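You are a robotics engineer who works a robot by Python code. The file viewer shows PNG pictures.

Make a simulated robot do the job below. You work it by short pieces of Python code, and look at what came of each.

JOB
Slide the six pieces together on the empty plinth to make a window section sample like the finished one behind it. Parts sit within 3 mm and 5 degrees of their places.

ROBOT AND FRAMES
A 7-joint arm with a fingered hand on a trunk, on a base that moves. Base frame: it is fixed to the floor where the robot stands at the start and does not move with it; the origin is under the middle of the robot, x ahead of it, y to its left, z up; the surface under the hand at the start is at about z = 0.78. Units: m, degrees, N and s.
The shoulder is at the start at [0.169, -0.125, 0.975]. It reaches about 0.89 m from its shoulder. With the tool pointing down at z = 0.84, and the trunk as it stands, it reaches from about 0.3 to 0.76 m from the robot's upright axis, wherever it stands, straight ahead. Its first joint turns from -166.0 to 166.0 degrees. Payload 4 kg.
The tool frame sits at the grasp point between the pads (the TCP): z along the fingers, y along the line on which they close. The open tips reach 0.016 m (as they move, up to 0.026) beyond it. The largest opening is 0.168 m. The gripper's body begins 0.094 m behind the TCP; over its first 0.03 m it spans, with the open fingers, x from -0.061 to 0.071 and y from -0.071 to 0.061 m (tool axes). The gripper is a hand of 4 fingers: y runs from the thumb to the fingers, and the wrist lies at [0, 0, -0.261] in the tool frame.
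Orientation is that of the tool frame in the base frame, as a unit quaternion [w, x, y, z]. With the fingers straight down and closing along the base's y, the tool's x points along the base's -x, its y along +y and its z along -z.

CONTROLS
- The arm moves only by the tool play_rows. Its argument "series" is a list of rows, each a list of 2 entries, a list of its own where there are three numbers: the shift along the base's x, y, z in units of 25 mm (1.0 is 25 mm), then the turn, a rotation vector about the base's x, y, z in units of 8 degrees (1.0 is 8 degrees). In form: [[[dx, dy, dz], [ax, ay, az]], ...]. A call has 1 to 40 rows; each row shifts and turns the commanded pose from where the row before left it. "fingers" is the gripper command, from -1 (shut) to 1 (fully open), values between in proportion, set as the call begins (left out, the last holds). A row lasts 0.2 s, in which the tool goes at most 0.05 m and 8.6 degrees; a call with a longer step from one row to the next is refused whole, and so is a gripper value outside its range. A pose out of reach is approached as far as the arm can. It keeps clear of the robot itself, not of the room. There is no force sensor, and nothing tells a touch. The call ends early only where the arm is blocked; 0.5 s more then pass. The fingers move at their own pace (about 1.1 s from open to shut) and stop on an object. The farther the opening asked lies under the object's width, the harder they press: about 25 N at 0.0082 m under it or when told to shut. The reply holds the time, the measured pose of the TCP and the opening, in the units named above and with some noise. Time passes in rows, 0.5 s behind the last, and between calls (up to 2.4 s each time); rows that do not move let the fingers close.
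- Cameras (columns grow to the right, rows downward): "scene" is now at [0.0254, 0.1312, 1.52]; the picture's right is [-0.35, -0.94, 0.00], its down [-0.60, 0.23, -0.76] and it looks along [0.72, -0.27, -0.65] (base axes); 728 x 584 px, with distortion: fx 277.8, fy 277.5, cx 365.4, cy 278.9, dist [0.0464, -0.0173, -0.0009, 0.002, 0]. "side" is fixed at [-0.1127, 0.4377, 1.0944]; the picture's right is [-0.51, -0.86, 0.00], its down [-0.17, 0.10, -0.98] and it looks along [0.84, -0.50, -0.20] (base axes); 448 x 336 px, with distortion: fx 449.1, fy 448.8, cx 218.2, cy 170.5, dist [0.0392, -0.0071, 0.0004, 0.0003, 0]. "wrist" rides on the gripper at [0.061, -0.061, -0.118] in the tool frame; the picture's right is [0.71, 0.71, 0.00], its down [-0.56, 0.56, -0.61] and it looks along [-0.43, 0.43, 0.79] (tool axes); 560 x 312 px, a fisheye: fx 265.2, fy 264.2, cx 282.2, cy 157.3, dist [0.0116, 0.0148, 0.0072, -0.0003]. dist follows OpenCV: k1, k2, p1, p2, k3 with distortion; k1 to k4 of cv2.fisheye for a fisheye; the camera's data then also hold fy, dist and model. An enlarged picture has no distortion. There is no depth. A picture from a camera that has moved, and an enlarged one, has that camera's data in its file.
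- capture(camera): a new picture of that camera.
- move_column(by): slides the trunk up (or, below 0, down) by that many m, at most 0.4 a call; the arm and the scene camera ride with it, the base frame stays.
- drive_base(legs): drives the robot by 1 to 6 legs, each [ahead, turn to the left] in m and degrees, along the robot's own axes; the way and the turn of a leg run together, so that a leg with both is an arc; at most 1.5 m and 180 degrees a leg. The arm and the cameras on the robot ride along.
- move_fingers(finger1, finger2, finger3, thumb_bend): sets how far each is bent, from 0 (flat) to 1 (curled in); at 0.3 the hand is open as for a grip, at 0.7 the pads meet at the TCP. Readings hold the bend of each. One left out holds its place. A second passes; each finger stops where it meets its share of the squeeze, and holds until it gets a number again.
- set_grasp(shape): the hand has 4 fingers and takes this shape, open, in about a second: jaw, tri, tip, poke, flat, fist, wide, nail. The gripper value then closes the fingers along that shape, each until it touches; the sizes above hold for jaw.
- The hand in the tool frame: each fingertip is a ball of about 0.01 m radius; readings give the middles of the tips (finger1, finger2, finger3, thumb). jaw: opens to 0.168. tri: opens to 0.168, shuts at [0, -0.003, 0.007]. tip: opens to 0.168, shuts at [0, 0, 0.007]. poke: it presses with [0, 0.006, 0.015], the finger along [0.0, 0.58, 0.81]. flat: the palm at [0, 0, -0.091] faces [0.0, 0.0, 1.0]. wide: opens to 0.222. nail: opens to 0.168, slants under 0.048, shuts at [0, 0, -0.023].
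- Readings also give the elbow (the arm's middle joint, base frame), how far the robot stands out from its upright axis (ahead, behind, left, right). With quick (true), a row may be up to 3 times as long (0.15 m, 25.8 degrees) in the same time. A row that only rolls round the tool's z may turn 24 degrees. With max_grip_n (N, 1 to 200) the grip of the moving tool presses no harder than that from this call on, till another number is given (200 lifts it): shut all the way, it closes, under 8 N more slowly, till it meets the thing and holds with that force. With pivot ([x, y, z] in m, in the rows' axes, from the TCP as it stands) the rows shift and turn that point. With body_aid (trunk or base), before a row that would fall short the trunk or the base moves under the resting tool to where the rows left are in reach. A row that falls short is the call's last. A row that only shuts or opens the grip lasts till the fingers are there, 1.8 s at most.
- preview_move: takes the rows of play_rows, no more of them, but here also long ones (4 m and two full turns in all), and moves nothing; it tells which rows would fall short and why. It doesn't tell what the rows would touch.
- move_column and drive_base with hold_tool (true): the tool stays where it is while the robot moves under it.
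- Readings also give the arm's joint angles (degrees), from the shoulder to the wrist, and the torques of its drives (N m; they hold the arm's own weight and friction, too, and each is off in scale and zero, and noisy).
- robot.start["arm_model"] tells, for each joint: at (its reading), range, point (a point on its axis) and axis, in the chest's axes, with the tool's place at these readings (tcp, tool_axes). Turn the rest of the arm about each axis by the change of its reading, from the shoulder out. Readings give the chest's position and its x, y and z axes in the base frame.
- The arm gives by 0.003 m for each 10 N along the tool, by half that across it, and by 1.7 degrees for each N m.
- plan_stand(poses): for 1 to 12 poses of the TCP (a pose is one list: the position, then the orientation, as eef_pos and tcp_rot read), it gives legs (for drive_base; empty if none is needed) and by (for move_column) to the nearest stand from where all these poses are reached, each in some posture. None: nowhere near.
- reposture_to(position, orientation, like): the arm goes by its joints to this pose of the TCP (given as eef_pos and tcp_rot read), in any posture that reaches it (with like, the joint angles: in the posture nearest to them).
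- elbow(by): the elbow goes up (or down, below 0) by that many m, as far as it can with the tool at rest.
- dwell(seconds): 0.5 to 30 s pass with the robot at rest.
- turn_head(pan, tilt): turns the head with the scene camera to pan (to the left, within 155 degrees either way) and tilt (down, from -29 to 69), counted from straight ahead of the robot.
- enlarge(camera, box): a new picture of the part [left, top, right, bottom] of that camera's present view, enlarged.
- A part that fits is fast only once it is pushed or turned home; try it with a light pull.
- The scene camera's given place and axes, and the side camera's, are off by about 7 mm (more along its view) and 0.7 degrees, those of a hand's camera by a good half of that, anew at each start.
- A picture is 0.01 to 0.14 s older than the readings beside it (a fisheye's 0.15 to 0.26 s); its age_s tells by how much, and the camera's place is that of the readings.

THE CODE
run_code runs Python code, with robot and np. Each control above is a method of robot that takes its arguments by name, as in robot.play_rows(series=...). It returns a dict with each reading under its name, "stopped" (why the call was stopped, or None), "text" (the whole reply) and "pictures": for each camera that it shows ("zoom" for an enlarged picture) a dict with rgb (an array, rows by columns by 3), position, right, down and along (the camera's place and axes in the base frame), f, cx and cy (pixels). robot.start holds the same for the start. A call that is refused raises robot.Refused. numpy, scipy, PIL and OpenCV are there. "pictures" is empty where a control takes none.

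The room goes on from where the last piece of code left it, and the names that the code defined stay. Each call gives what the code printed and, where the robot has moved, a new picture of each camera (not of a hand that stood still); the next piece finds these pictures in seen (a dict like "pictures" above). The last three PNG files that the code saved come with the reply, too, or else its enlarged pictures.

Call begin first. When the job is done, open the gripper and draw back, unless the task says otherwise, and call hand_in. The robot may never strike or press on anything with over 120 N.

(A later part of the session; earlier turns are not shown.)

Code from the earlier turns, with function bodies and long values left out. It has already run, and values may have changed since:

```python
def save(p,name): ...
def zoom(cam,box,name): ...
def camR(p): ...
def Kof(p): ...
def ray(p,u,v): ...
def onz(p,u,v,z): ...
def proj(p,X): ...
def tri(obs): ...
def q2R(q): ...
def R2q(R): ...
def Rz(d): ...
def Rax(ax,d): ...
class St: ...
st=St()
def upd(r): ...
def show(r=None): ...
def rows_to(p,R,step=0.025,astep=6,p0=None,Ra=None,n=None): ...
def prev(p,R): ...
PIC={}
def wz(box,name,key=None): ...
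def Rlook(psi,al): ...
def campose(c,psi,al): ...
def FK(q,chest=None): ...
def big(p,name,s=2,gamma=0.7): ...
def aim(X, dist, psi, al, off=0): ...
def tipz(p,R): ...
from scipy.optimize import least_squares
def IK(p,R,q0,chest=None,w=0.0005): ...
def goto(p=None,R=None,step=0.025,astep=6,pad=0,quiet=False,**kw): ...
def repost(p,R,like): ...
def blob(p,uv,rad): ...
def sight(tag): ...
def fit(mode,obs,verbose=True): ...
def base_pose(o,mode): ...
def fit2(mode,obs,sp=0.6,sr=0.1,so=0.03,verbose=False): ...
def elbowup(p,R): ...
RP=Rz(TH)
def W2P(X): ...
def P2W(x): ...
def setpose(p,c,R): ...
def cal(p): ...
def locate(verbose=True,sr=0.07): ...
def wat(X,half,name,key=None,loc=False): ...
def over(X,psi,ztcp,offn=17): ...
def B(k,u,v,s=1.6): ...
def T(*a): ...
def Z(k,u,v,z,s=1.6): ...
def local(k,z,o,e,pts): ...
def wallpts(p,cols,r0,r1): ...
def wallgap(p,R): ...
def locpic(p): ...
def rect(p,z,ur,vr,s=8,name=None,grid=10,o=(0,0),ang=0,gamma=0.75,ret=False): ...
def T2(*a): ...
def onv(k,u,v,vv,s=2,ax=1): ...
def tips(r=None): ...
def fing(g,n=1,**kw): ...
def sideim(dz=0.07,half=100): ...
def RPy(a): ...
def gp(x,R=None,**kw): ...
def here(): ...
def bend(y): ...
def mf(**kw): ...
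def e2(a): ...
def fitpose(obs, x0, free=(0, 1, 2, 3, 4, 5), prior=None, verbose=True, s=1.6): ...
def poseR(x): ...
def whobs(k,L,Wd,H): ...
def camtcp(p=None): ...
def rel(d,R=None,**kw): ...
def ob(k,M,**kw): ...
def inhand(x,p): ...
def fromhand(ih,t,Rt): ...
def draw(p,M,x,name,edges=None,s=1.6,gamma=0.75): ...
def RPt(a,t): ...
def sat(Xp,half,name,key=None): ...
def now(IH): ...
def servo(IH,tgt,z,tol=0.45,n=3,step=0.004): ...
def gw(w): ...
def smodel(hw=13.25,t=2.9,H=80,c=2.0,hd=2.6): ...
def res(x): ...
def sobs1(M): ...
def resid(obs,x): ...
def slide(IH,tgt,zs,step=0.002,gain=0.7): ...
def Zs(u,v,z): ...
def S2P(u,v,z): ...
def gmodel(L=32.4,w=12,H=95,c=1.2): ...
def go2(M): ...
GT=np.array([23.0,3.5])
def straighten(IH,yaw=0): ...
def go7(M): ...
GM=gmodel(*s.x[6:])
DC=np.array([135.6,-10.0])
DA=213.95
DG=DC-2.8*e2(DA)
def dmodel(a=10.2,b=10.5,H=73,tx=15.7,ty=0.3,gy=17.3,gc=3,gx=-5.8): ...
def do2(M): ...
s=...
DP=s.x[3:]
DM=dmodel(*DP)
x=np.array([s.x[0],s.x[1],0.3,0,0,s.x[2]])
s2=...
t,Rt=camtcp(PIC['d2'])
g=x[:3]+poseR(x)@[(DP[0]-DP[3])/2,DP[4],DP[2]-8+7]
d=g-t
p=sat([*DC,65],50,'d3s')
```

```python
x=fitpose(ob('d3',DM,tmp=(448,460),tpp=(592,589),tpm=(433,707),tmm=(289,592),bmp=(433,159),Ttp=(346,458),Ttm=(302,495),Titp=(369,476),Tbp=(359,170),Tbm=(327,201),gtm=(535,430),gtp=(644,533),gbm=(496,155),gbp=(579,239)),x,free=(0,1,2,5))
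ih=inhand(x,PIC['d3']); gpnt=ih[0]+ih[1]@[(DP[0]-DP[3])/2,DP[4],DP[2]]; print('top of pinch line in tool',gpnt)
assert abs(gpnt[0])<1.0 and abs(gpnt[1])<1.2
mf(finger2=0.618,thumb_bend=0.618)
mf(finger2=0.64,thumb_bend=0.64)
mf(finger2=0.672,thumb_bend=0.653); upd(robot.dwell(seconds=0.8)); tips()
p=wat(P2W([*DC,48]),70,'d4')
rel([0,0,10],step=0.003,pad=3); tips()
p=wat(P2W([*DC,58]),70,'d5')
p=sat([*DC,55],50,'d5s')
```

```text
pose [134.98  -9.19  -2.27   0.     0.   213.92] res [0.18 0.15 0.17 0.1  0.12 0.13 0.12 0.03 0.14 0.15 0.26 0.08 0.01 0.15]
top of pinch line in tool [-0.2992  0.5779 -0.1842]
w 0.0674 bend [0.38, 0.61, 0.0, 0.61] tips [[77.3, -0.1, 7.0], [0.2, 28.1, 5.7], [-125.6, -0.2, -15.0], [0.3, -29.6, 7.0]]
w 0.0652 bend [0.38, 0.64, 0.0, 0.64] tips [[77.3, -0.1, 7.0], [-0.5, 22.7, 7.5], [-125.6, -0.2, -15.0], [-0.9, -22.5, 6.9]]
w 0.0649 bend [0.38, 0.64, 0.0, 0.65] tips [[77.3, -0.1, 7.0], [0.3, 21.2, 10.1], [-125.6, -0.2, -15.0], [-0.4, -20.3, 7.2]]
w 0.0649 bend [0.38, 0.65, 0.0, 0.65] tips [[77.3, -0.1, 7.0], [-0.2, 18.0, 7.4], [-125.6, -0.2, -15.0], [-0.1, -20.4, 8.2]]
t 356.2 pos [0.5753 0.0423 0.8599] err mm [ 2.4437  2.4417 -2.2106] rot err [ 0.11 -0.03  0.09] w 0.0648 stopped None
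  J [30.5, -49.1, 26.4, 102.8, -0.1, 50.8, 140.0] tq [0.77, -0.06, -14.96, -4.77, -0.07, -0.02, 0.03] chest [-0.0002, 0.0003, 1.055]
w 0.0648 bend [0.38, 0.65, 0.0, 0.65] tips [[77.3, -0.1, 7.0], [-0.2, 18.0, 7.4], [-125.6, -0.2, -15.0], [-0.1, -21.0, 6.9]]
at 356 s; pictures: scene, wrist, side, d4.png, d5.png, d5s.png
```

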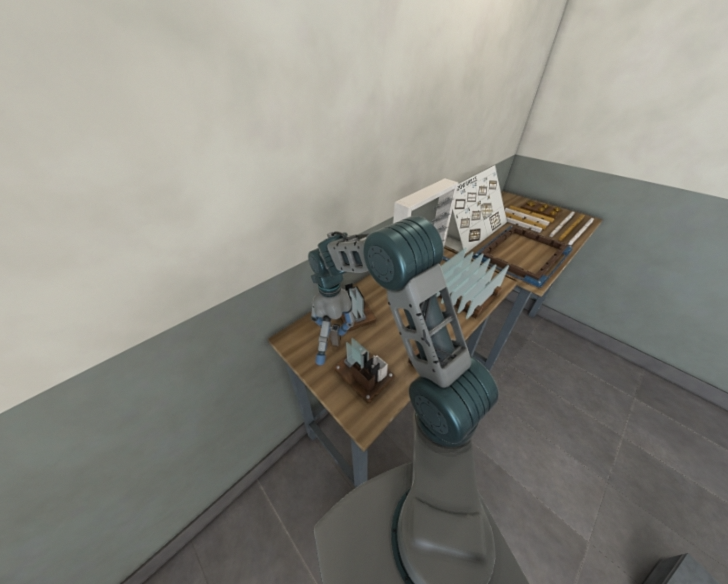

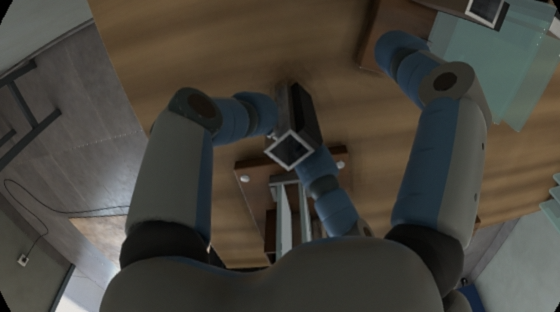

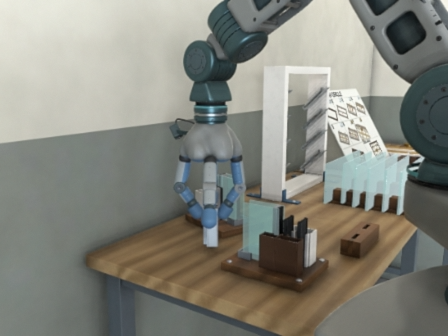

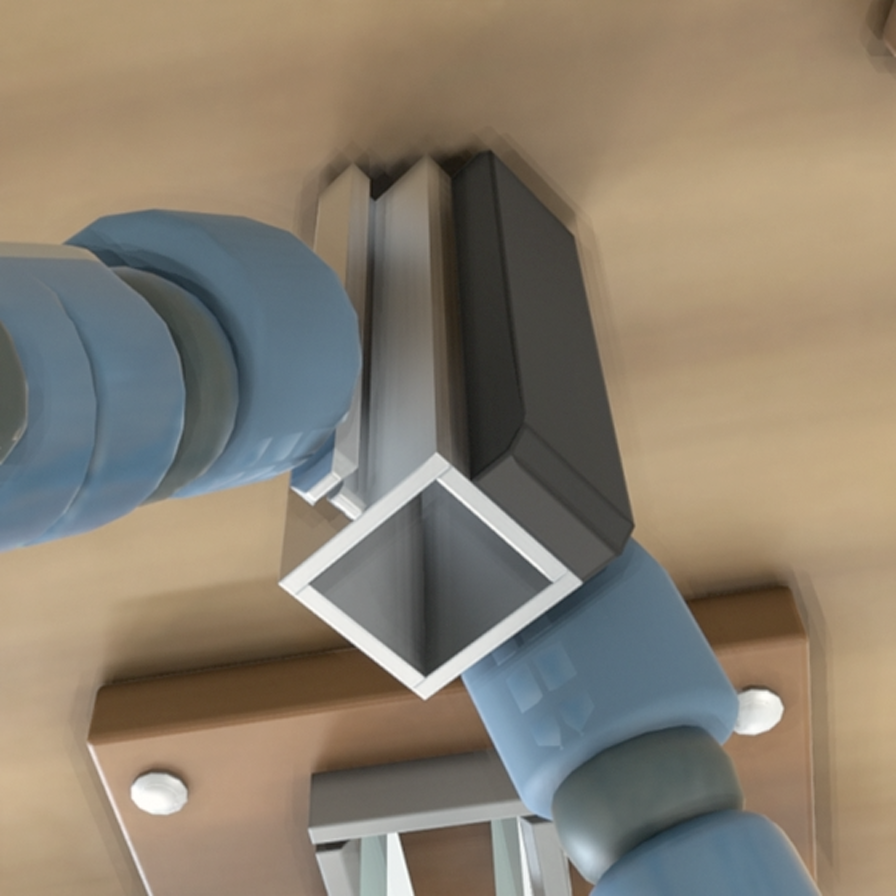

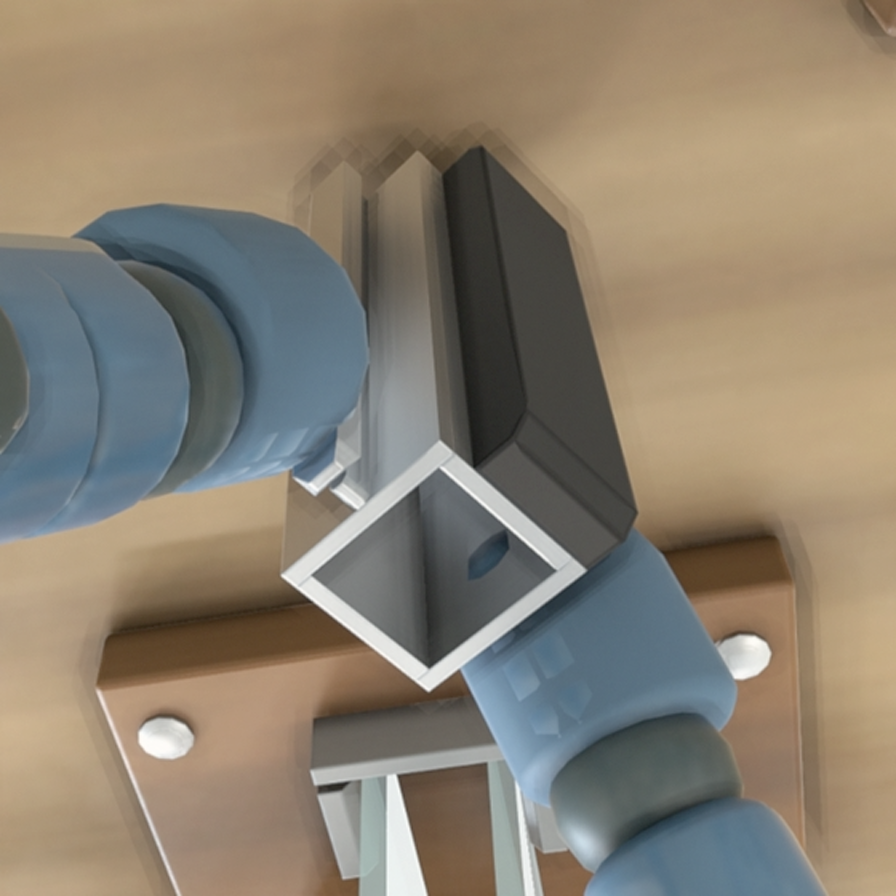

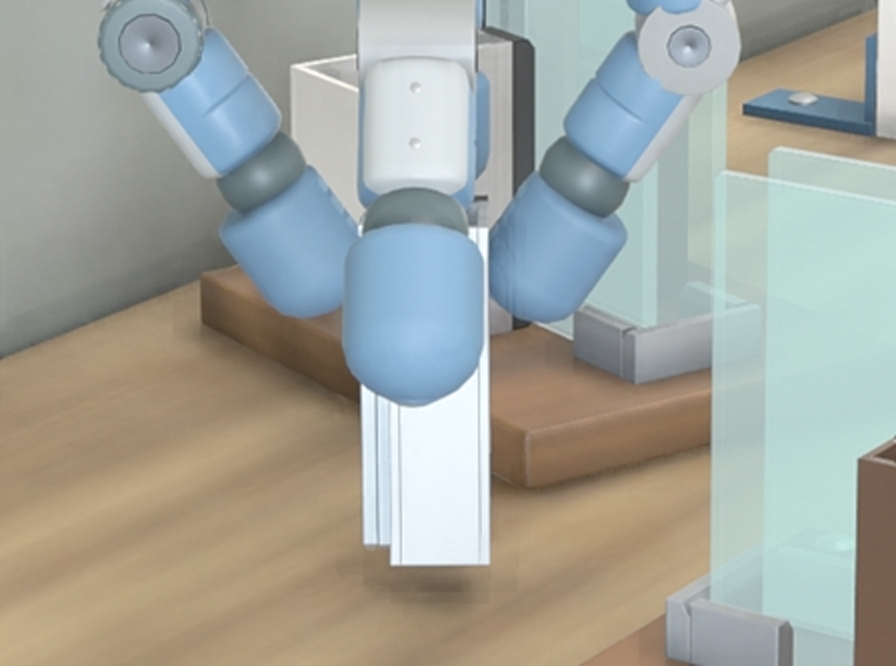

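```python
x=fitpose(ob('d5',DM,tmp=(442,440),tpp=(587,571),tpm=(428,692),tmm=(281,574),bmp=(418,150),Tbp=(343,161),gtm=(528,409),gtp=(638,513),gbm=(481,146),gbp=(565,231)),[*DC,10,0,0,DA]); IH=inhand(x,PIC['d5']); print(IH[0])
rel([-3,50,0],step=0.012,quiet=True)
mf(finger1=0); mf(finger1=0)
rel([0,0,110],step=0.015,quiet=True)
DTg=np.array([1.86,-26.5])
gp([DTg[0]-8,DTg[1]-8,195],RPy(-90),step=0.015,astep=6,quiet=True)
rel([0,0,-18],step=0.006,pad=3); tips(); locate(); x=now(IH); print(x.round(2))
p=wat(P2W([*DTg,135]),70,'d6',loc=True); draw(p,DM,x,'d6')
p=sat([*DTg,125],50,'d6s'); draw(p,DM,x,'d6s',s=2)
```

```text
pose [136.28  -7.26   8.51   1.2    1.15 213.8 ] res [0.12 0.18 0.11 0.17 0.03 0.07 0.1  0.03 0.1  0.12]
[-2.3812  2.4863 70.633 ]
w 0.0955 bend [0.18, 0.64, 0.0, 0.64] tips [[109.1, -0.4, -5.3], [-0.1, 21.9, 8.7], [-125.6, -0.2, -15.0], [-0.9, -17.6, 4.1]]
w 0.1063 bend [0.11, 0.66, 0.0, 0.65] tips [[116.9, -0.3, -9.0], [0.6, 17.5, 7.5], [-125.6, -0.2, -15.0], [0.4, -23.5, 7.5]]
t 368.5 pos [ 0.4602 -0.0387  0.953 ] err mm [ 4.3268  2.8964 -3.5   ] rot err [0.   0.   0.12] w 0.107 stopped None
  J [50.7, -67.6, 0.4, 117.3, 0.0, 62.2, -7.8] tq [0.72, 0.01, -9.71, -5.11, -0.04, 0.12, 0.03] chest [-0.0003, 0.0003, 1.0548]
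w 0.107 bend [0.1, 0.66, 0.0, 0.65] tips [[118.8, -0.3, -10.3], [0.4, 17.6, 8.7], [-125.6, -0.2, -15.0], [-0.1, -22.8, 8.6]]
n 3 tcpP [ -1.33 -33.09 174.35] true-cmd [ 3.31  0.16 -2.15] rot [0.01 0.   0.11] corr [-0.04  0.22 -1.03  0.03  0.08  0.01] res 0.9
[  1.16 -35.45 103.73  -1.68  -0.37  -0.33]
at 369 s; pictures: scene, wrist, side, d6.png, d6s.png
```

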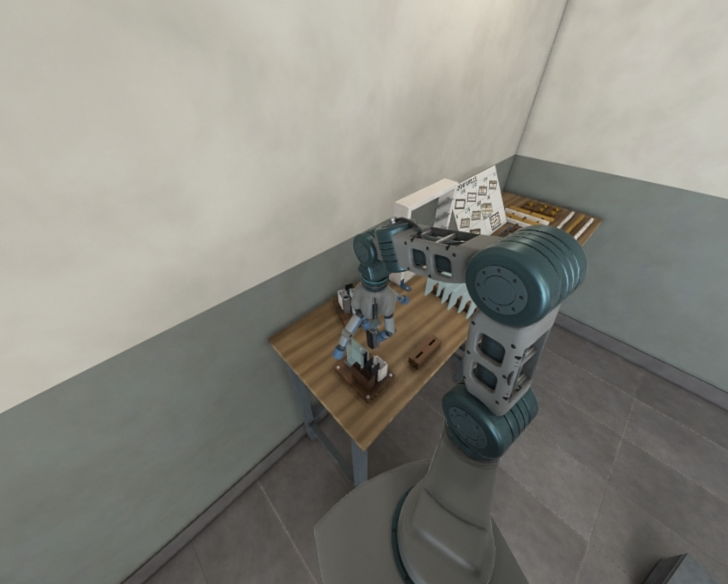

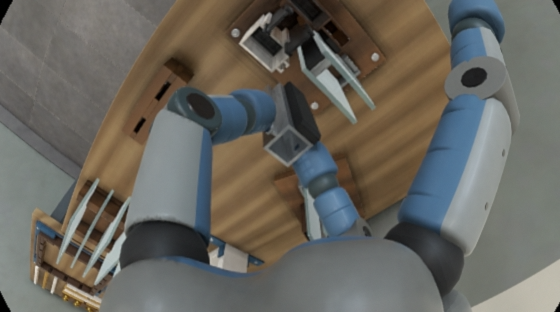

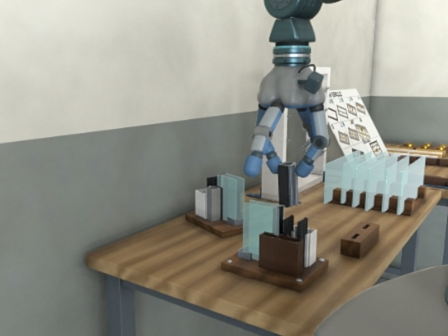

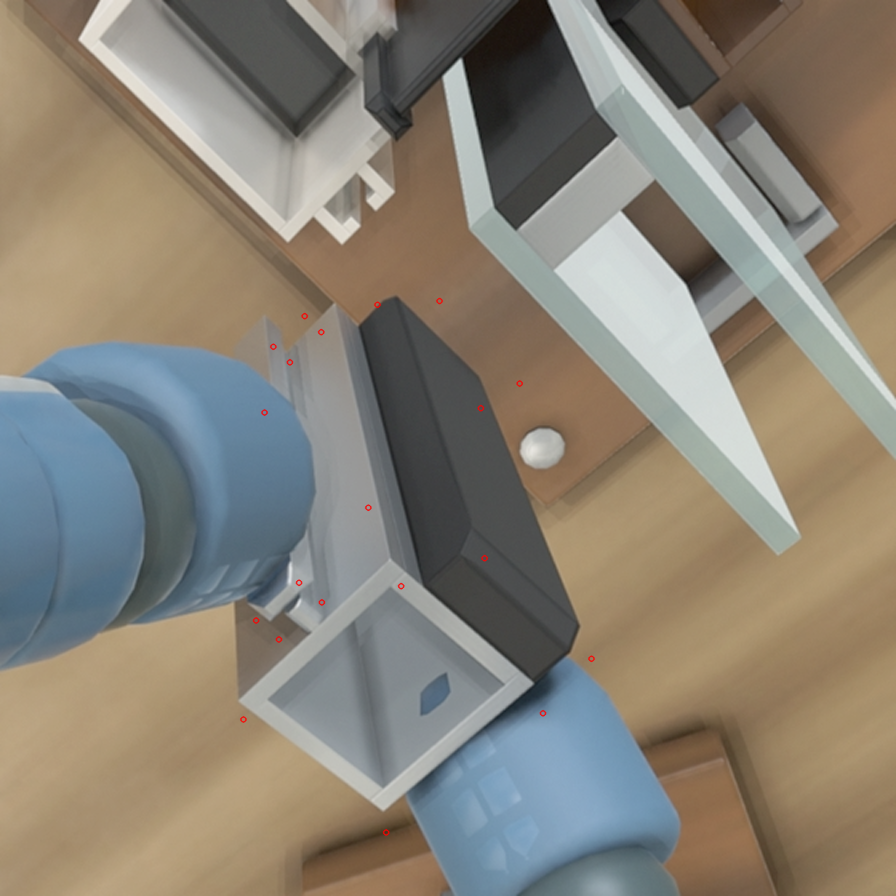

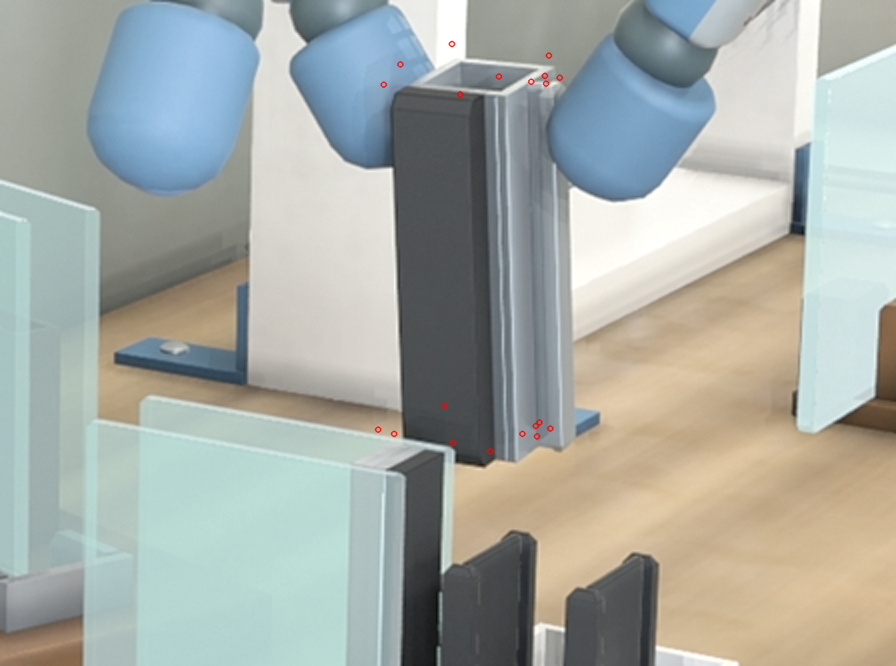

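```python
o=ob('d6',DM,tmp=(391,558),tpp=(534,683),tpm=(383,810),tmm=(238,700),bmp=(334,303),Tbp=(265,315),gtm=(472,525),gtp=(580,626),gbm=(397,296),gbp=(480,376))
x=fitpose(o,x); IH=inhand(x,PIC['d6']); print(IH[0], 'top of pinch line', IH[0]+IH[1]@[(DP[0]-DP[3])/2,DP[4],DP[2]], 'T head top',IH[0]+IH[1]@[-DP[3],DP[4],DP[2]])
upd(robot.dwell(seconds=0.5)); tips(); locate(); x=now(IH)
p=wat(P2W([*DTg,135]),70,'d7',loc=True); draw(p,DM,x,'d7')
p=sat([*DTg,125],50,'d7s'); draw(p,DM,x,'d7s',s=2)
```

```text
pose [ -2.1  -39.5  102.18  -5.5    0.95   0.34] res [0.11 0.19 0.14 0.12 0.23 0.13 0.19 0.12 0.05 0.16]
[-6.422  -0.7717 72.1788] top of pinch line [ 0.9294 -2.6148  0.4838] T head top [  0.8873 -15.7338   0.2598]
w 0.107 bend [0.1, 0.66, 0.0, 0.65] tips [[118.8, -0.3, -10.3], [0.4, 17.6, 8.7], [-125.6, -0.2, -15.0], [-0.1, -22.8, 8.6]]
n 3 tcpP [ -1.34 -33.1  174.44] true-cmd [ 3.3   0.15 -2.06] rot [ 0.01 -0.    0.11] corr [-0.06  0.2  -0.95  0.03  0.07  0.01] res 1.1
at 369 s; pictures: scene, wrist, side, d7.png, d7s.png
```

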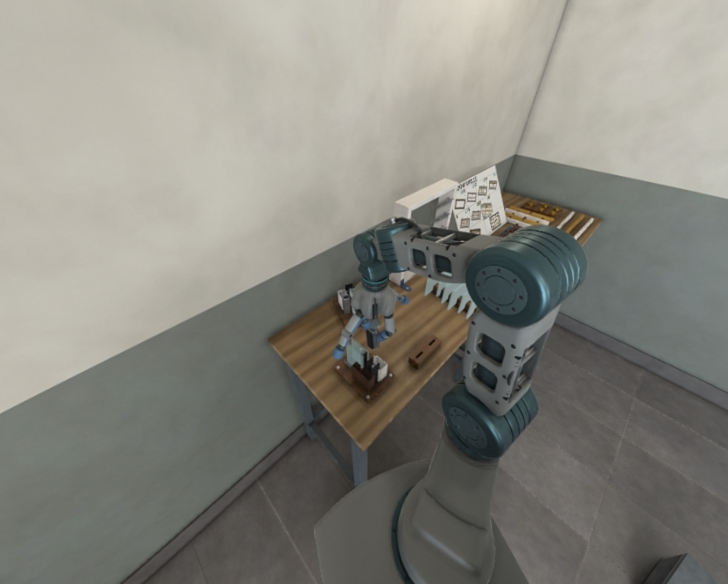

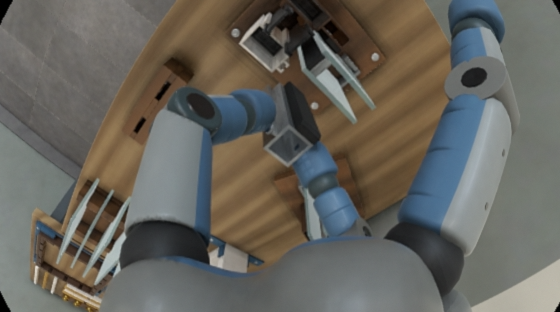

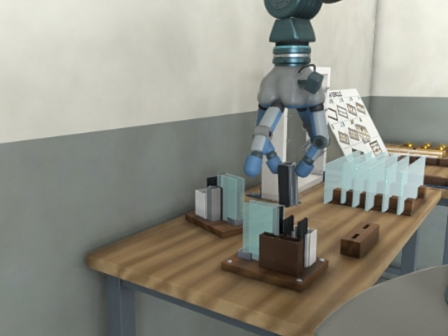

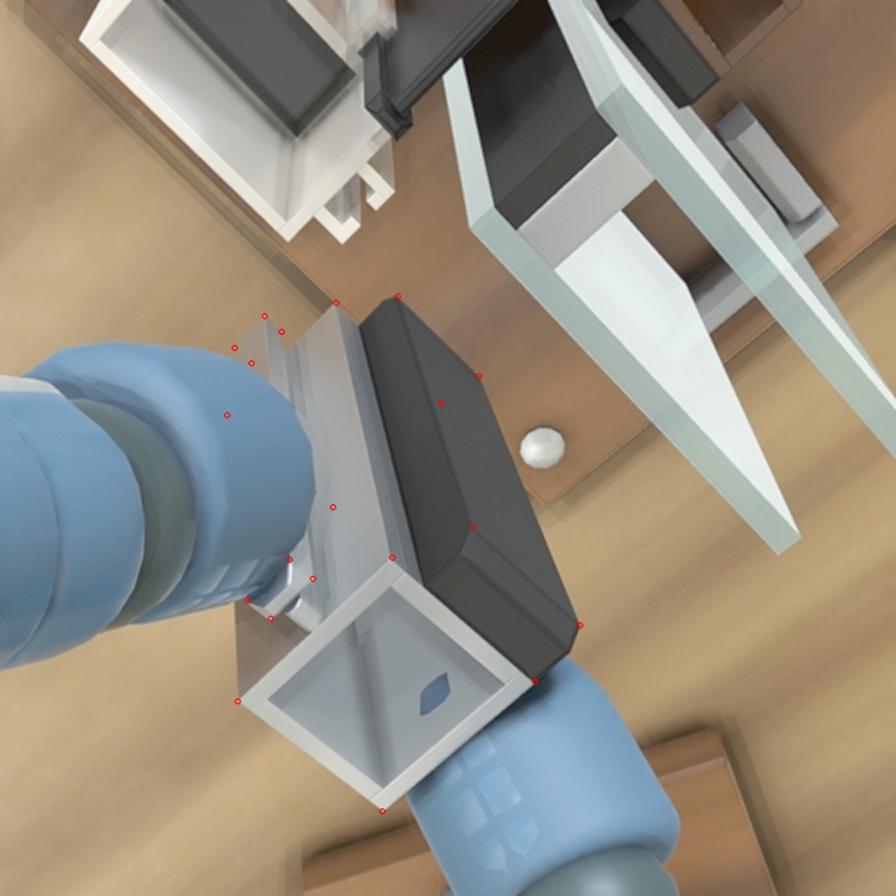

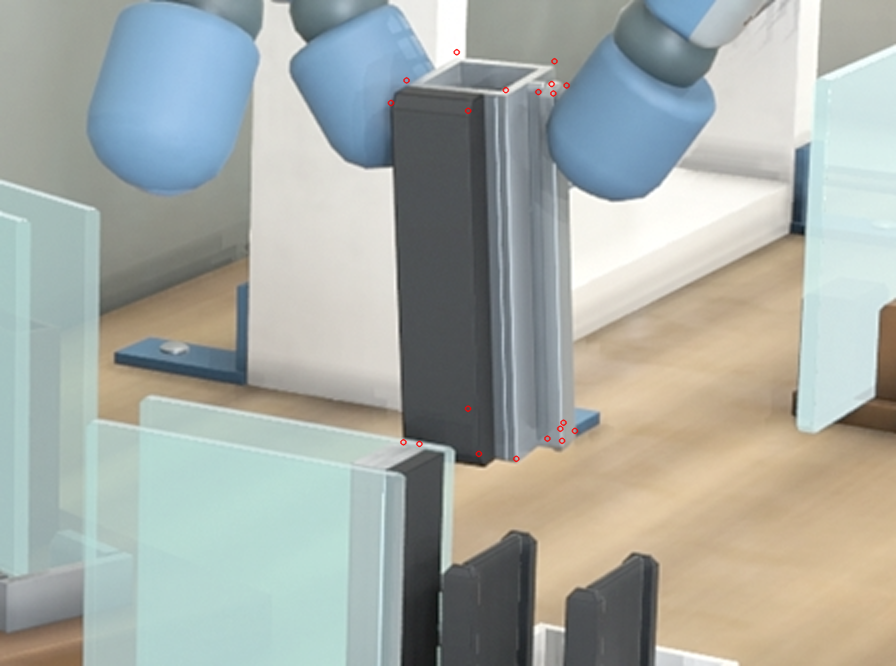

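```python
Rw=RP@poseR(x).T@RP.T
goto(R=Rw@st.R,astep=1.5,pad=5); tips(); x=now(IH); print(x.round(2))
p=wat(P2W([*DTg,135]),70,'d8',loc=True); draw(p,DM,x,'d8')
p=sat([*DTg,130],45,'d8s'); draw(p,DM,x,'d8s',s=2)
```

```text
t 370.9 pos [ 0.4601 -0.0399  0.9546] err mm [ 4.2268  1.6964 -1.9   ] rot err [-0.03  0.17 -0.07] w 0.107 stopped None
  J [56.4, -66.8, 3.9, 113.5, -12.3, 62.6, -2.8] tq [0.68, -0.09, -10.3, -5.18, -0.22, 0.05, 0.03] chest [-0.0003, 0.0003, 1.0547]
w 0.107 bend [0.1, 0.66, 0.0, 0.65] tips [[118.8, -0.3, -10.3], [0.4, 17.6, 8.7], [-125.6, -0.2, -15.0], [-0.1, -22.8, 8.6]]
[ -1.7  -33.08 102.69   0.13   0.05  -0.17]
at 371 s; pictures: scene, wrist, side, d8.png, d8s.png
```

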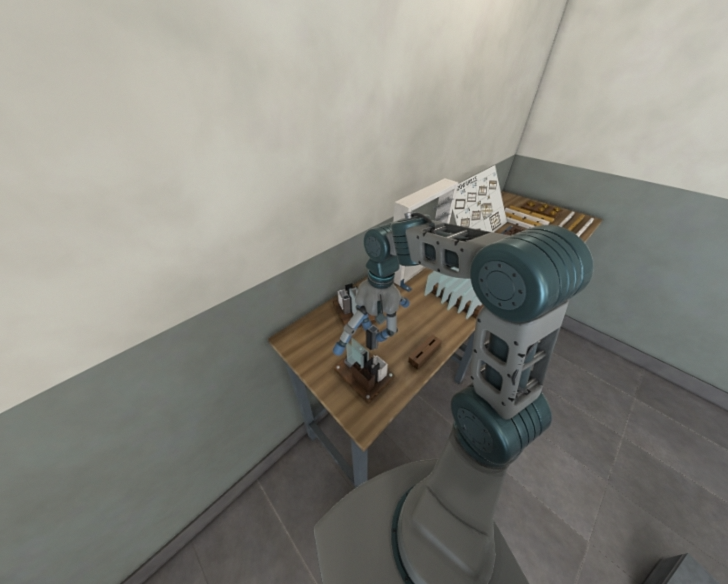

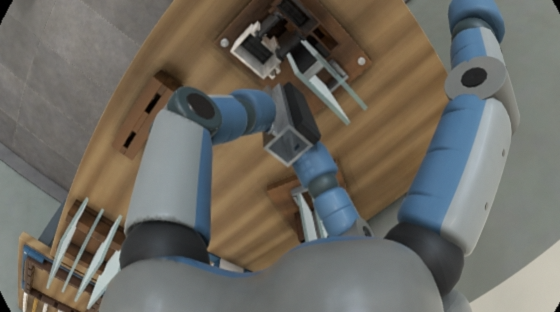

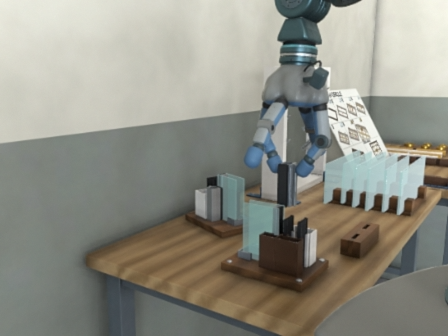

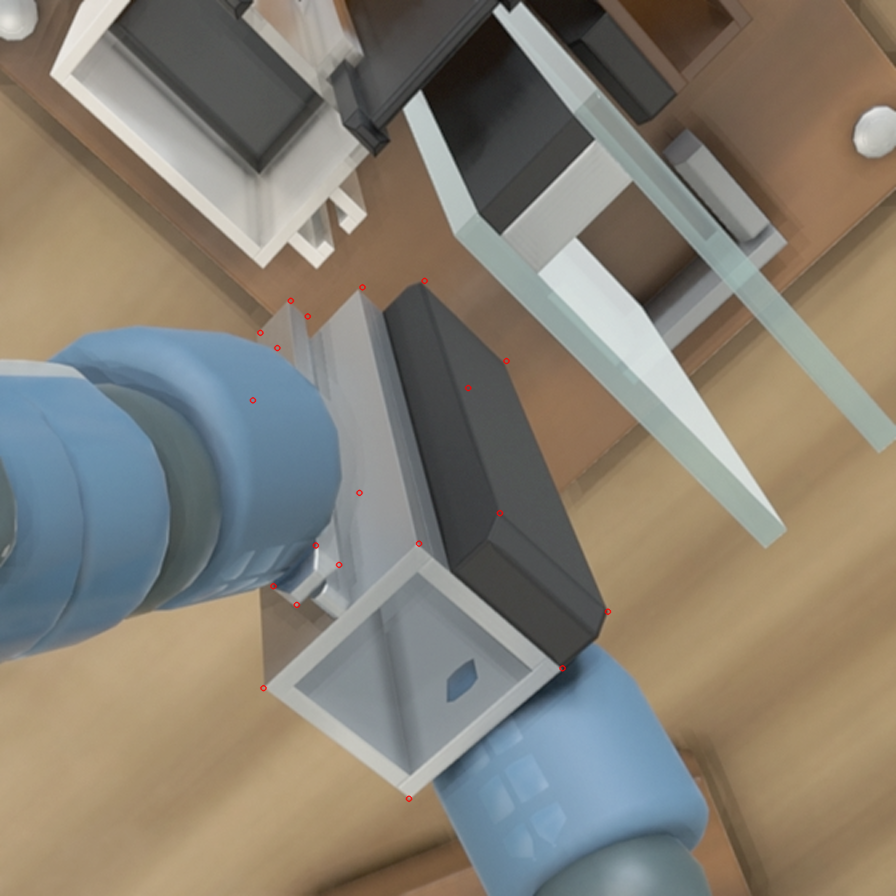

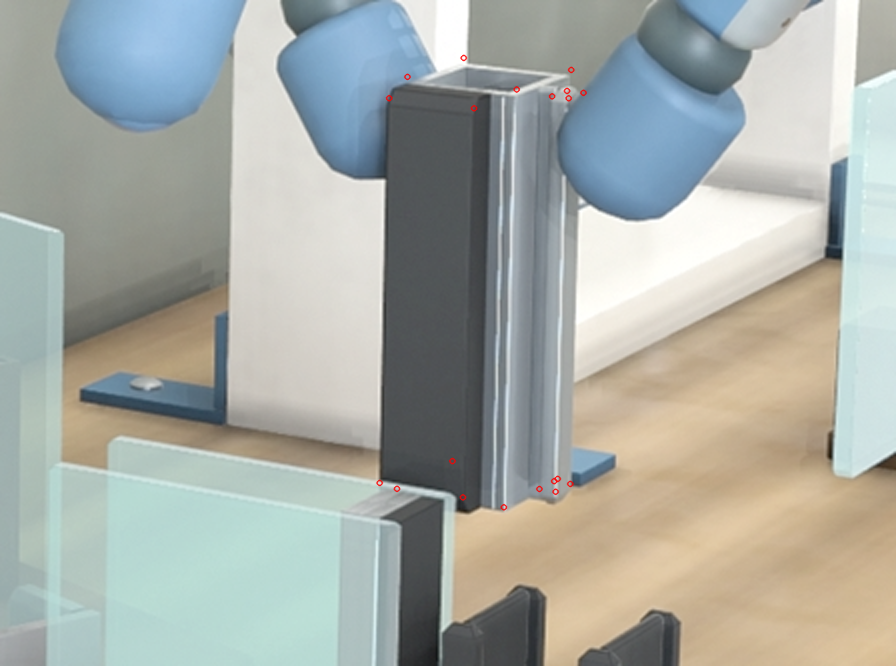

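```python
o=ob('d8',DM,tmp=(418,544),tpp=(561,669),tpm=(409,797),tmm=(264,687),bmp=(361,288),Tbp=(291,301),gtm=(499,511),gtp=(608,612),gbm=(424,281),gbp=(506,361))+ob('d8s',DM,tmp=(517,94),tmm=(571,76),tpm=(467,66),bmp=(504,511),gtp=(388,104),Tbm=(571,489))
x=fitpose(o,x); IH=inhand(x,PIC['d8'])
print('slot',[Z('d8',*q,67.25).round(2) for q in [(262,269),(317,269),(367,214),(334,250),(349,234),(288,242)]],'glass',[Z('d8',*q,107.5).round(2) for q in [(455,236),(765,548)]])
x=servo(IH,DTg+[0,-2.5],80,tol=1.0,n=1,step=0.005)
x=servo(IH,DTg,69.8,tol=0.35,n=4)
p=wat(P2W([-10,-26,70]),28,'d9',loc=True); draw(p,DM,x,'d9',gamma=0.6)
p=wat(P2W([*DTg,100]),70,'d10',loc=True); draw(p,DM,x,'d10')
p=sat([*DTg,105],45,'d10s'); draw(p,DM,x,'d10s',s=2)
```

```text
pose [ -1.56 -33.39 101.65   0.18   0.15  -0.57] res [0.13 0.26 0.35 0.25 0.15 0.21 0.2  0.36 0.11 0.26 0.36 0.21 0.84 0.29 0.16 0.28]
slot [array([-14.72, -37.44,  67.25]), array([ -8.64, -31.75,  67.25]), array([ -8.85, -20.67,  67.25]), array([ -8.75, -27.91,  67.25]), array([ -8.76, -24.63,  67.25]), array([-14.61, -31.77,  67.25])] glass [array([ -9.07,  -9.03, 107.5 ]), array([ 55.76,  -9.09, 107.5 ])]
  at [ -1.56 -33.39 101.63   0.18   0.16  -0.56]
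  at [  2.5  -28.52  80.19   0.22   0.21  -0.53]
  at [  2.5  -28.52  80.18   0.22   0.21  -0.53]
  at [  2.02 -27.01  69.62   0.09   0.22  -0.58]
  at [  1.5  -26.4   70.1    0.13   0.22  -0.59]
  at [  1.96 -25.65  69.73   0.14   0.16  -0.58]
  at [  1.9  -27.17  69.05   0.24   0.15  -0.52]
at 376 s; pictures: scene, wrist, side, d9.png, d10.png, d10s.png
```

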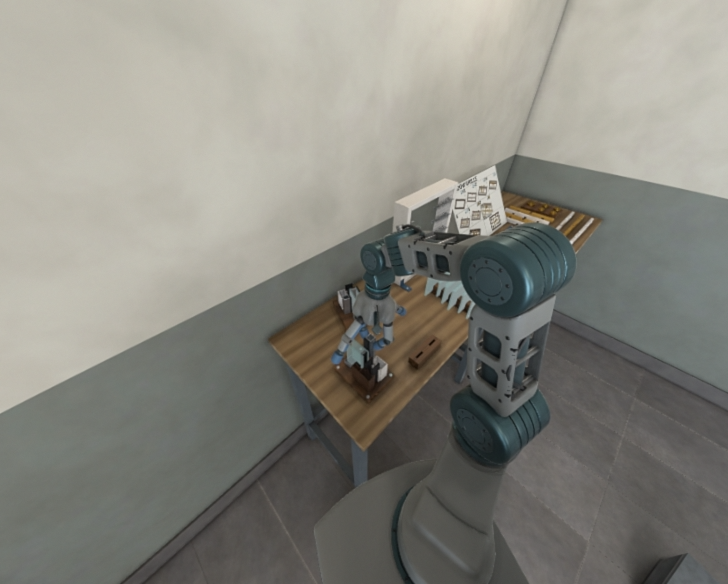

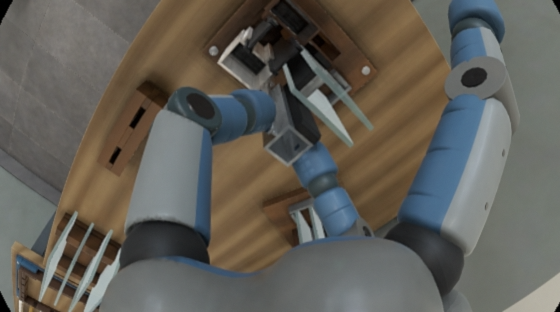

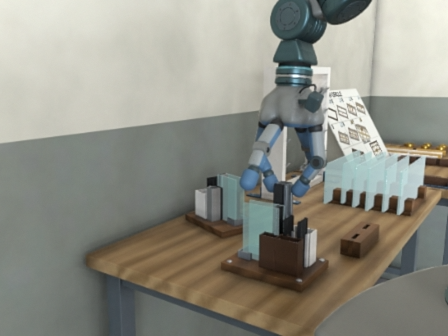

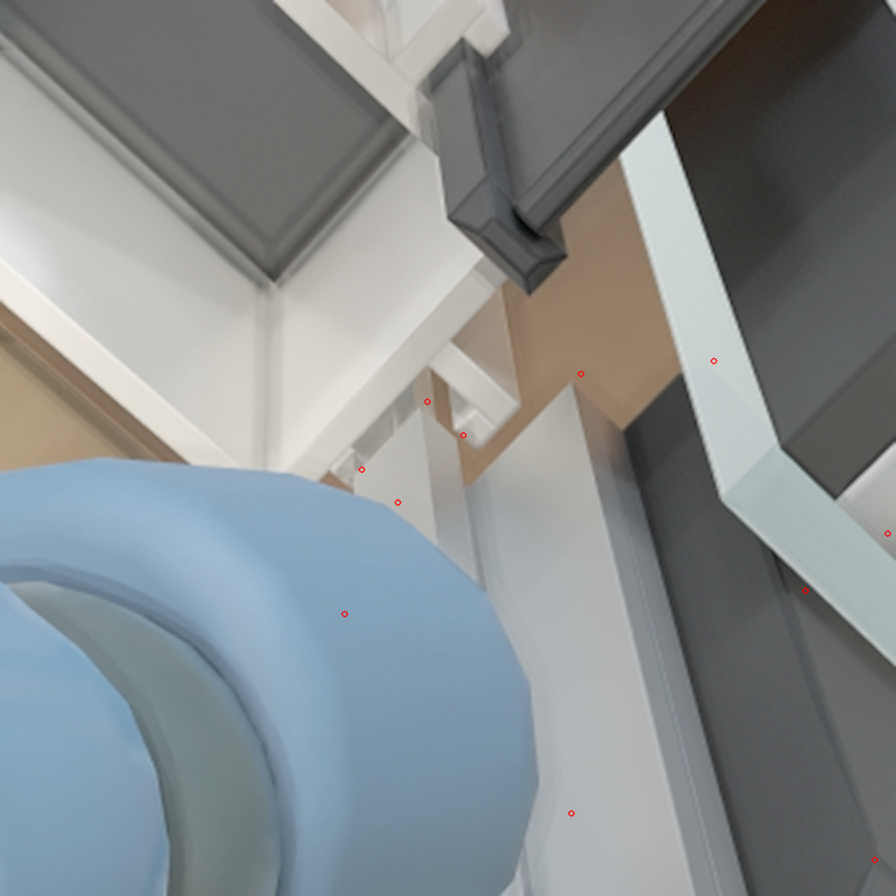

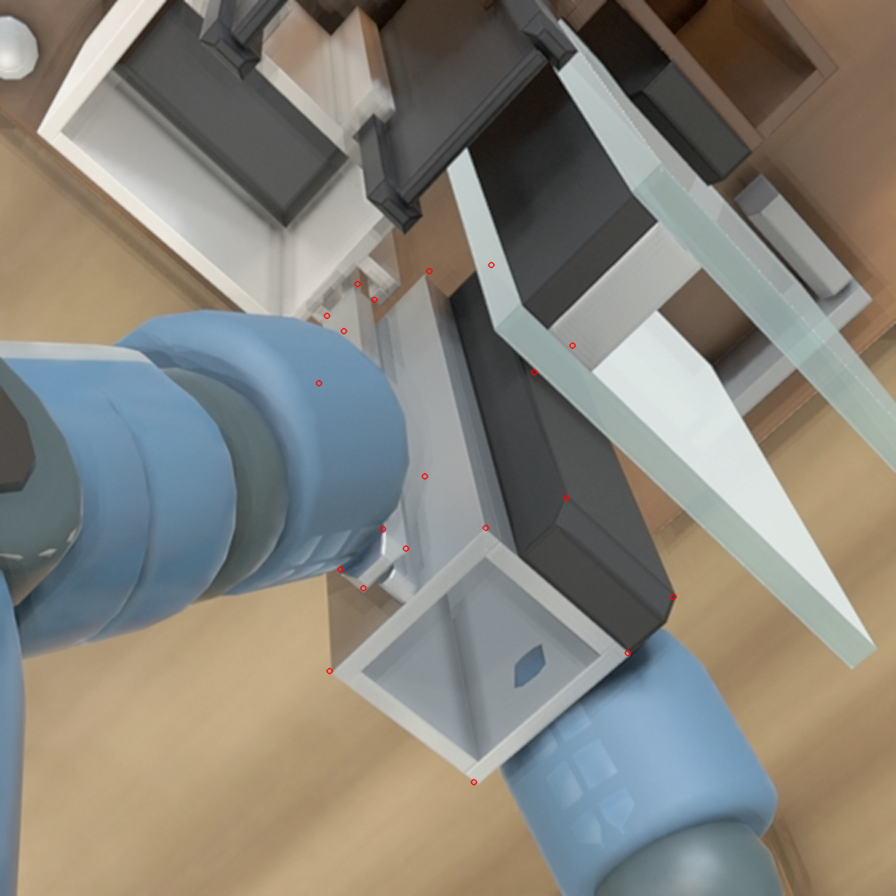

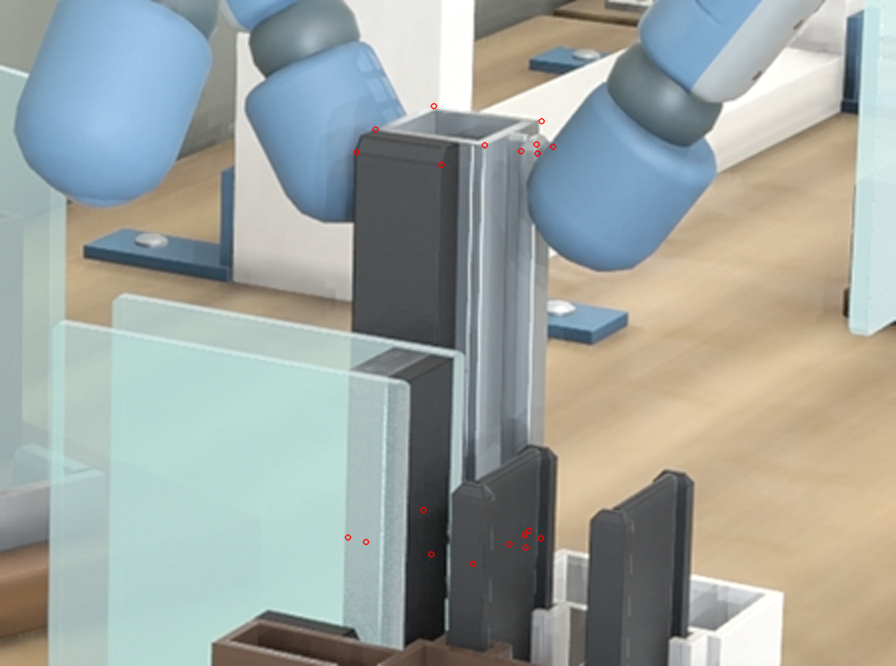

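```python
o=ob('d9',DM,bmp=(573,383),Tbp=(422,406),Tbm=(354,474),Tibp=(458,441))*2+ob('d10',DM,tmp=(485,530),tpp=(627,654),tpm=(475,783),tmm=(331,672),gtm=(565,496),gtp=(674,596))+ob('d10s',DM,tmp=(484,142),tmm=(540,121),tpm=(436,110),gtp=(356,152))
x=fitpose(o,x); IH=inhand(x,PIC['d9'])
sl=[Z('d9',*q,67.25).round(2) for q in [(521,403),(479,446),(449,341),(428,364),(349,451),(330,471)]]; print(sl)
print('head corners',[Z('d9',*q,x[2]+2).round(2) for q in [(422,406),(354,474),(458,441)]],'tube',Z('d9',573,383,x[2]).round(2))
print('glass',[Z('d10',*q,107.5).round(2) for q in [(496,330),(853,668)]])
```

```text
pose [  1.89 -27.73  68.94  -0.1    0.26  -0.61] res [0.24 0.09 0.1  0.07 0.24 0.09 0.1  0.07 0.14 0.07 0.2  0.17 0.26 0.22 0.55 0.15 0.86 0.14]
[array([ -8.95, -20.67,  67.25]), array([ -8.98, -24.4 ,  67.25]), array([-14.79, -20.9 ,  67.25]), array([-14.76, -22.8 ,  67.25]), array([-14.64, -30.1 ,  67.25]), array([-14.64, -31.85,  67.25])]
head corners [array([-14.2 , -24.13,  70.94]), array([-14.37, -30.04,  70.94]), array([-11.14, -24.22,  70.94])] tube [ -7.95 -17.27  68.94]
glass [array([ -9.09,  -9.11, 107.5 ]), array([ 55.73,  -9.02, 107.5 ])]
at 376 s; pictures: none, as the robot has not moved
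```

```python
DTg=np.array([1.85,-26.85])
for i in range(5):
    x=now(IH); d=DTg-x[:2]; print(x.round(2))
    if np.abs(d).max()<0.35: break
    rel([0.6*d[0],0.6*d[1],0],pad=2,quiet=True)
rel([0,0,-3],step=0.001,pad=1,quiet=True); x=now(IH); print(x.round(2),st.r['joint torques'])
rel([0,0,-3.5],step=0.001,pad=2,quiet=True); x=now(IH); print(x.round(2),st.r['joint torques']); tips()
p=wat(P2W([-10,-26,70]),28,'d11',loc=True); draw(p,DM,x,'d11',gamma=0.6)
p=wat(P2W([*DTg,100]),70,'d12',loc=True); draw(p,DM,x,'d12')
p=sat([*DTg,105],45,'d12s'); draw(p,DM,x,'d12s',s=2)
```

```text
[  1.89 -27.72  69.03  -0.1    0.26  -0.62]
[  1.95 -27.82  69.07  -0.11   0.25  -0.64]
[  2.24 -26.27  69.01  -0.21   0.4   -0.7 ]
[  1.35 -27.03  68.7   -0.18   0.24  -0.63]
[  1.32 -27.09  68.71  -0.19   0.24  -0.66]
[  2.44 -26.64  66.8   -0.1    0.26  -0.65] [0.71, -0.11, -10.76, -4.75, -0.22, 0.0, 0.02]
[  2.47 -26.61  62.64  -0.16   0.42  -0.67] [0.71, -0.08, -10.92, -4.93, -0.28, 0.05, 0.06]
w 0.107 bend [0.1, 0.66, 0.0, 0.65] tips [[118.8, -0.3, -10.3], [0.4, 17.6, 8.7], [-125.6, -0.2, -15.0], [-0.1, -22.8, 8.6]]
at 381 s; pictures: scene, wrist, side, d11.png, d12.png, d12s.png
```

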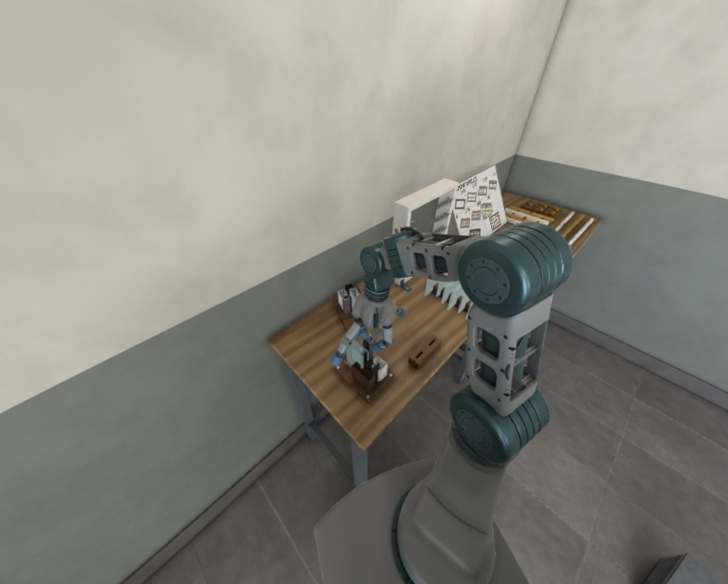

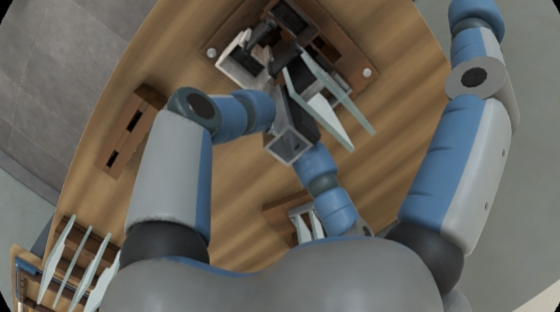

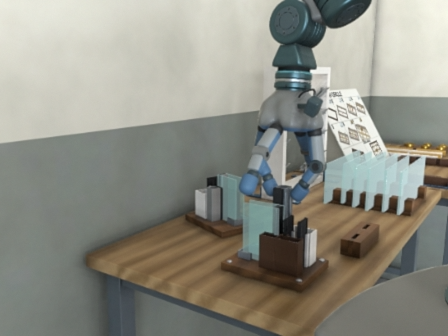

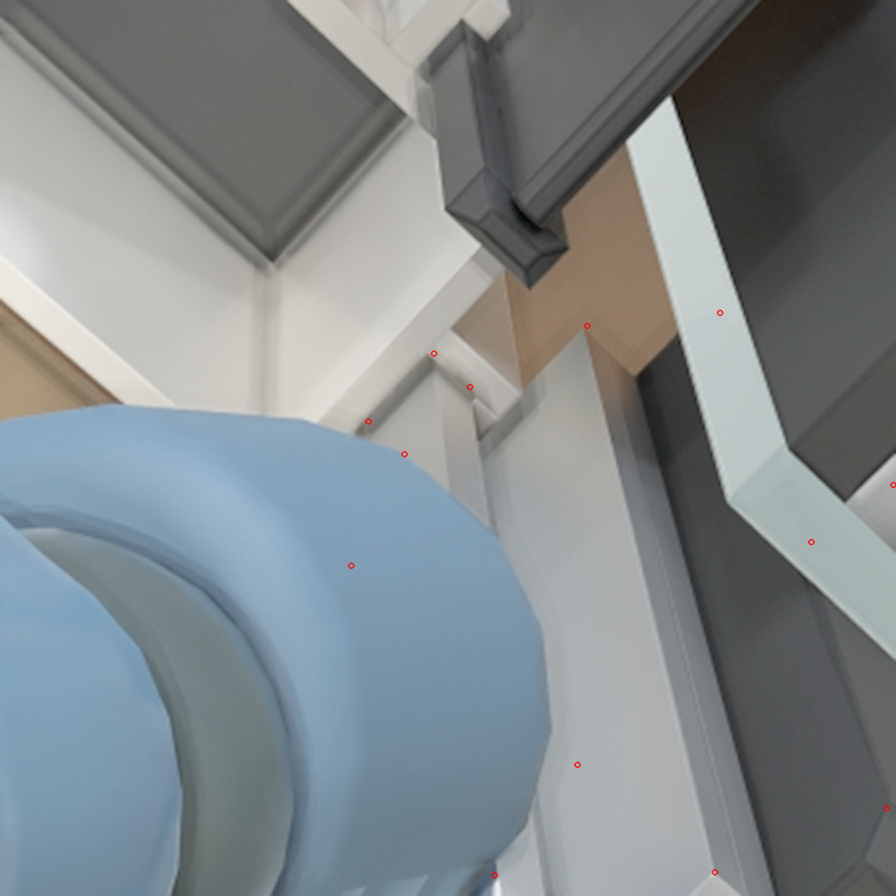

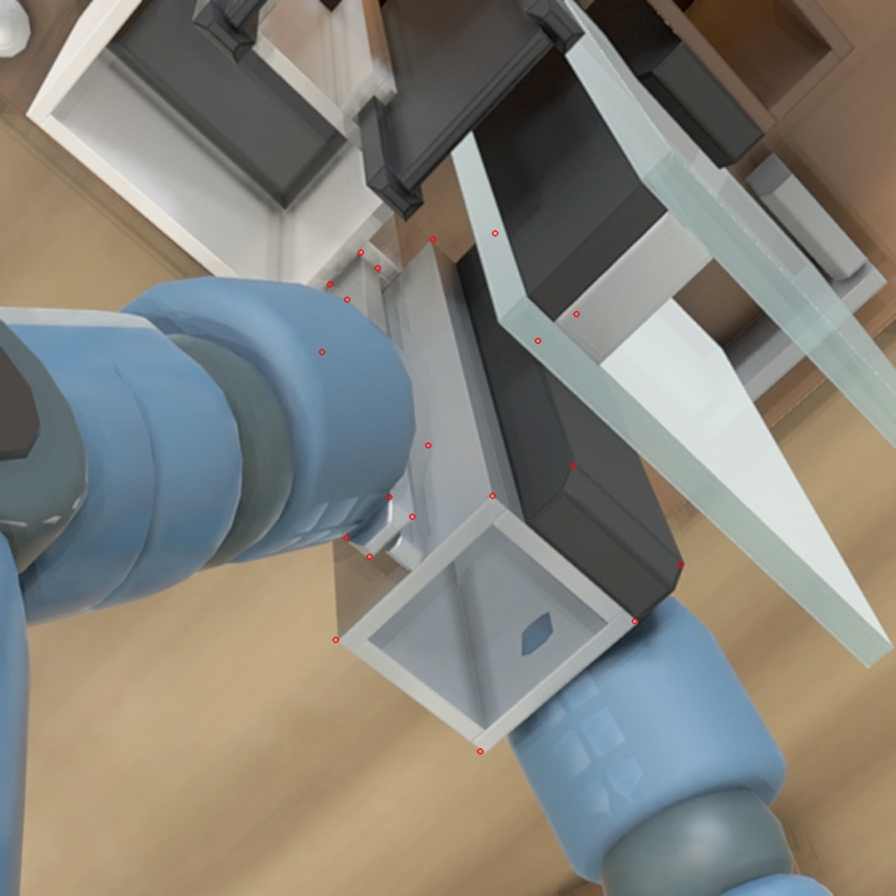

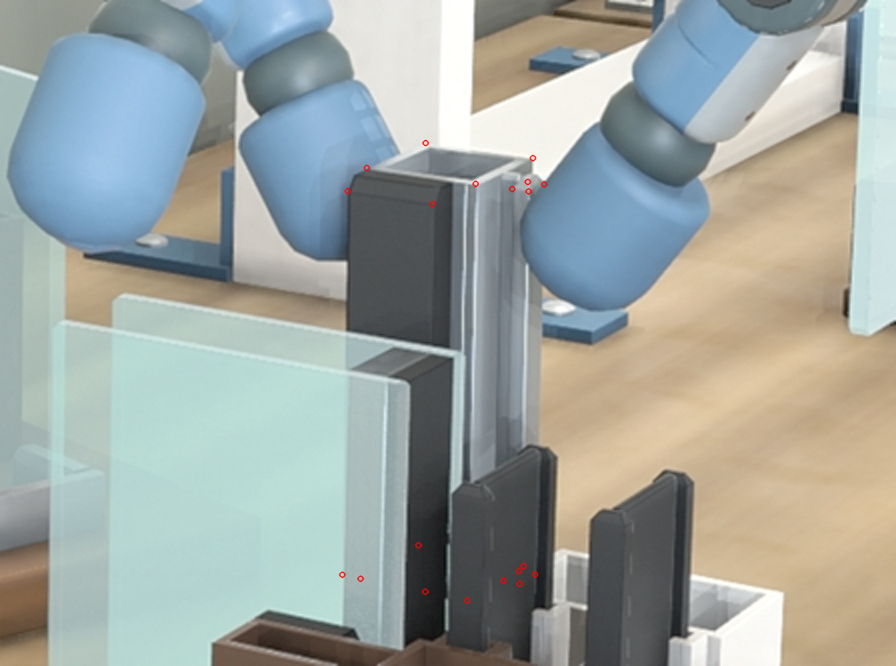

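```python
x=slide(IH,DTg,[54,43,32,22,14.2],gain=0.5)
p=wat(P2W([*DTg,65]),80,'d13',loc=True); draw(p,DM,x,'d13')
p=sat([*DTg,75],55,'d13s'); draw(p,DM,x,'d13s',s=2)
```

```text
54 [  2.39 -26.71  54.45  -0.16   0.24  -0.64] [-11.17, -4.82] [[17.6, 8.7], [-22.8, 8.6]]
43 [  2.28 -26.36  43.23  -0.14   0.38  -0.67] [-10.9, -4.6] [[17.6, 8.7], [-22.8, 8.6]]
32 [  2.34 -26.69  31.33  -0.23   0.36  -0.68] [-11.57, -4.53] [[17.6, 8.7], [-22.8, 8.6]]
22 [  1.82 -26.32  21.71  -0.21   0.3   -0.67] [-11.65, -4.45] [[17.6, 8.7], [-22.8, 8.6]]
14.2 [  1.23 -27.12  14.79  -0.2    0.35  -0.68] [-11.39, -4.32] [[17.6, 8.7], [-22.8, 8.6]]
at 389 s; pictures: scene, wrist, side, d13.png, d13s.png
```

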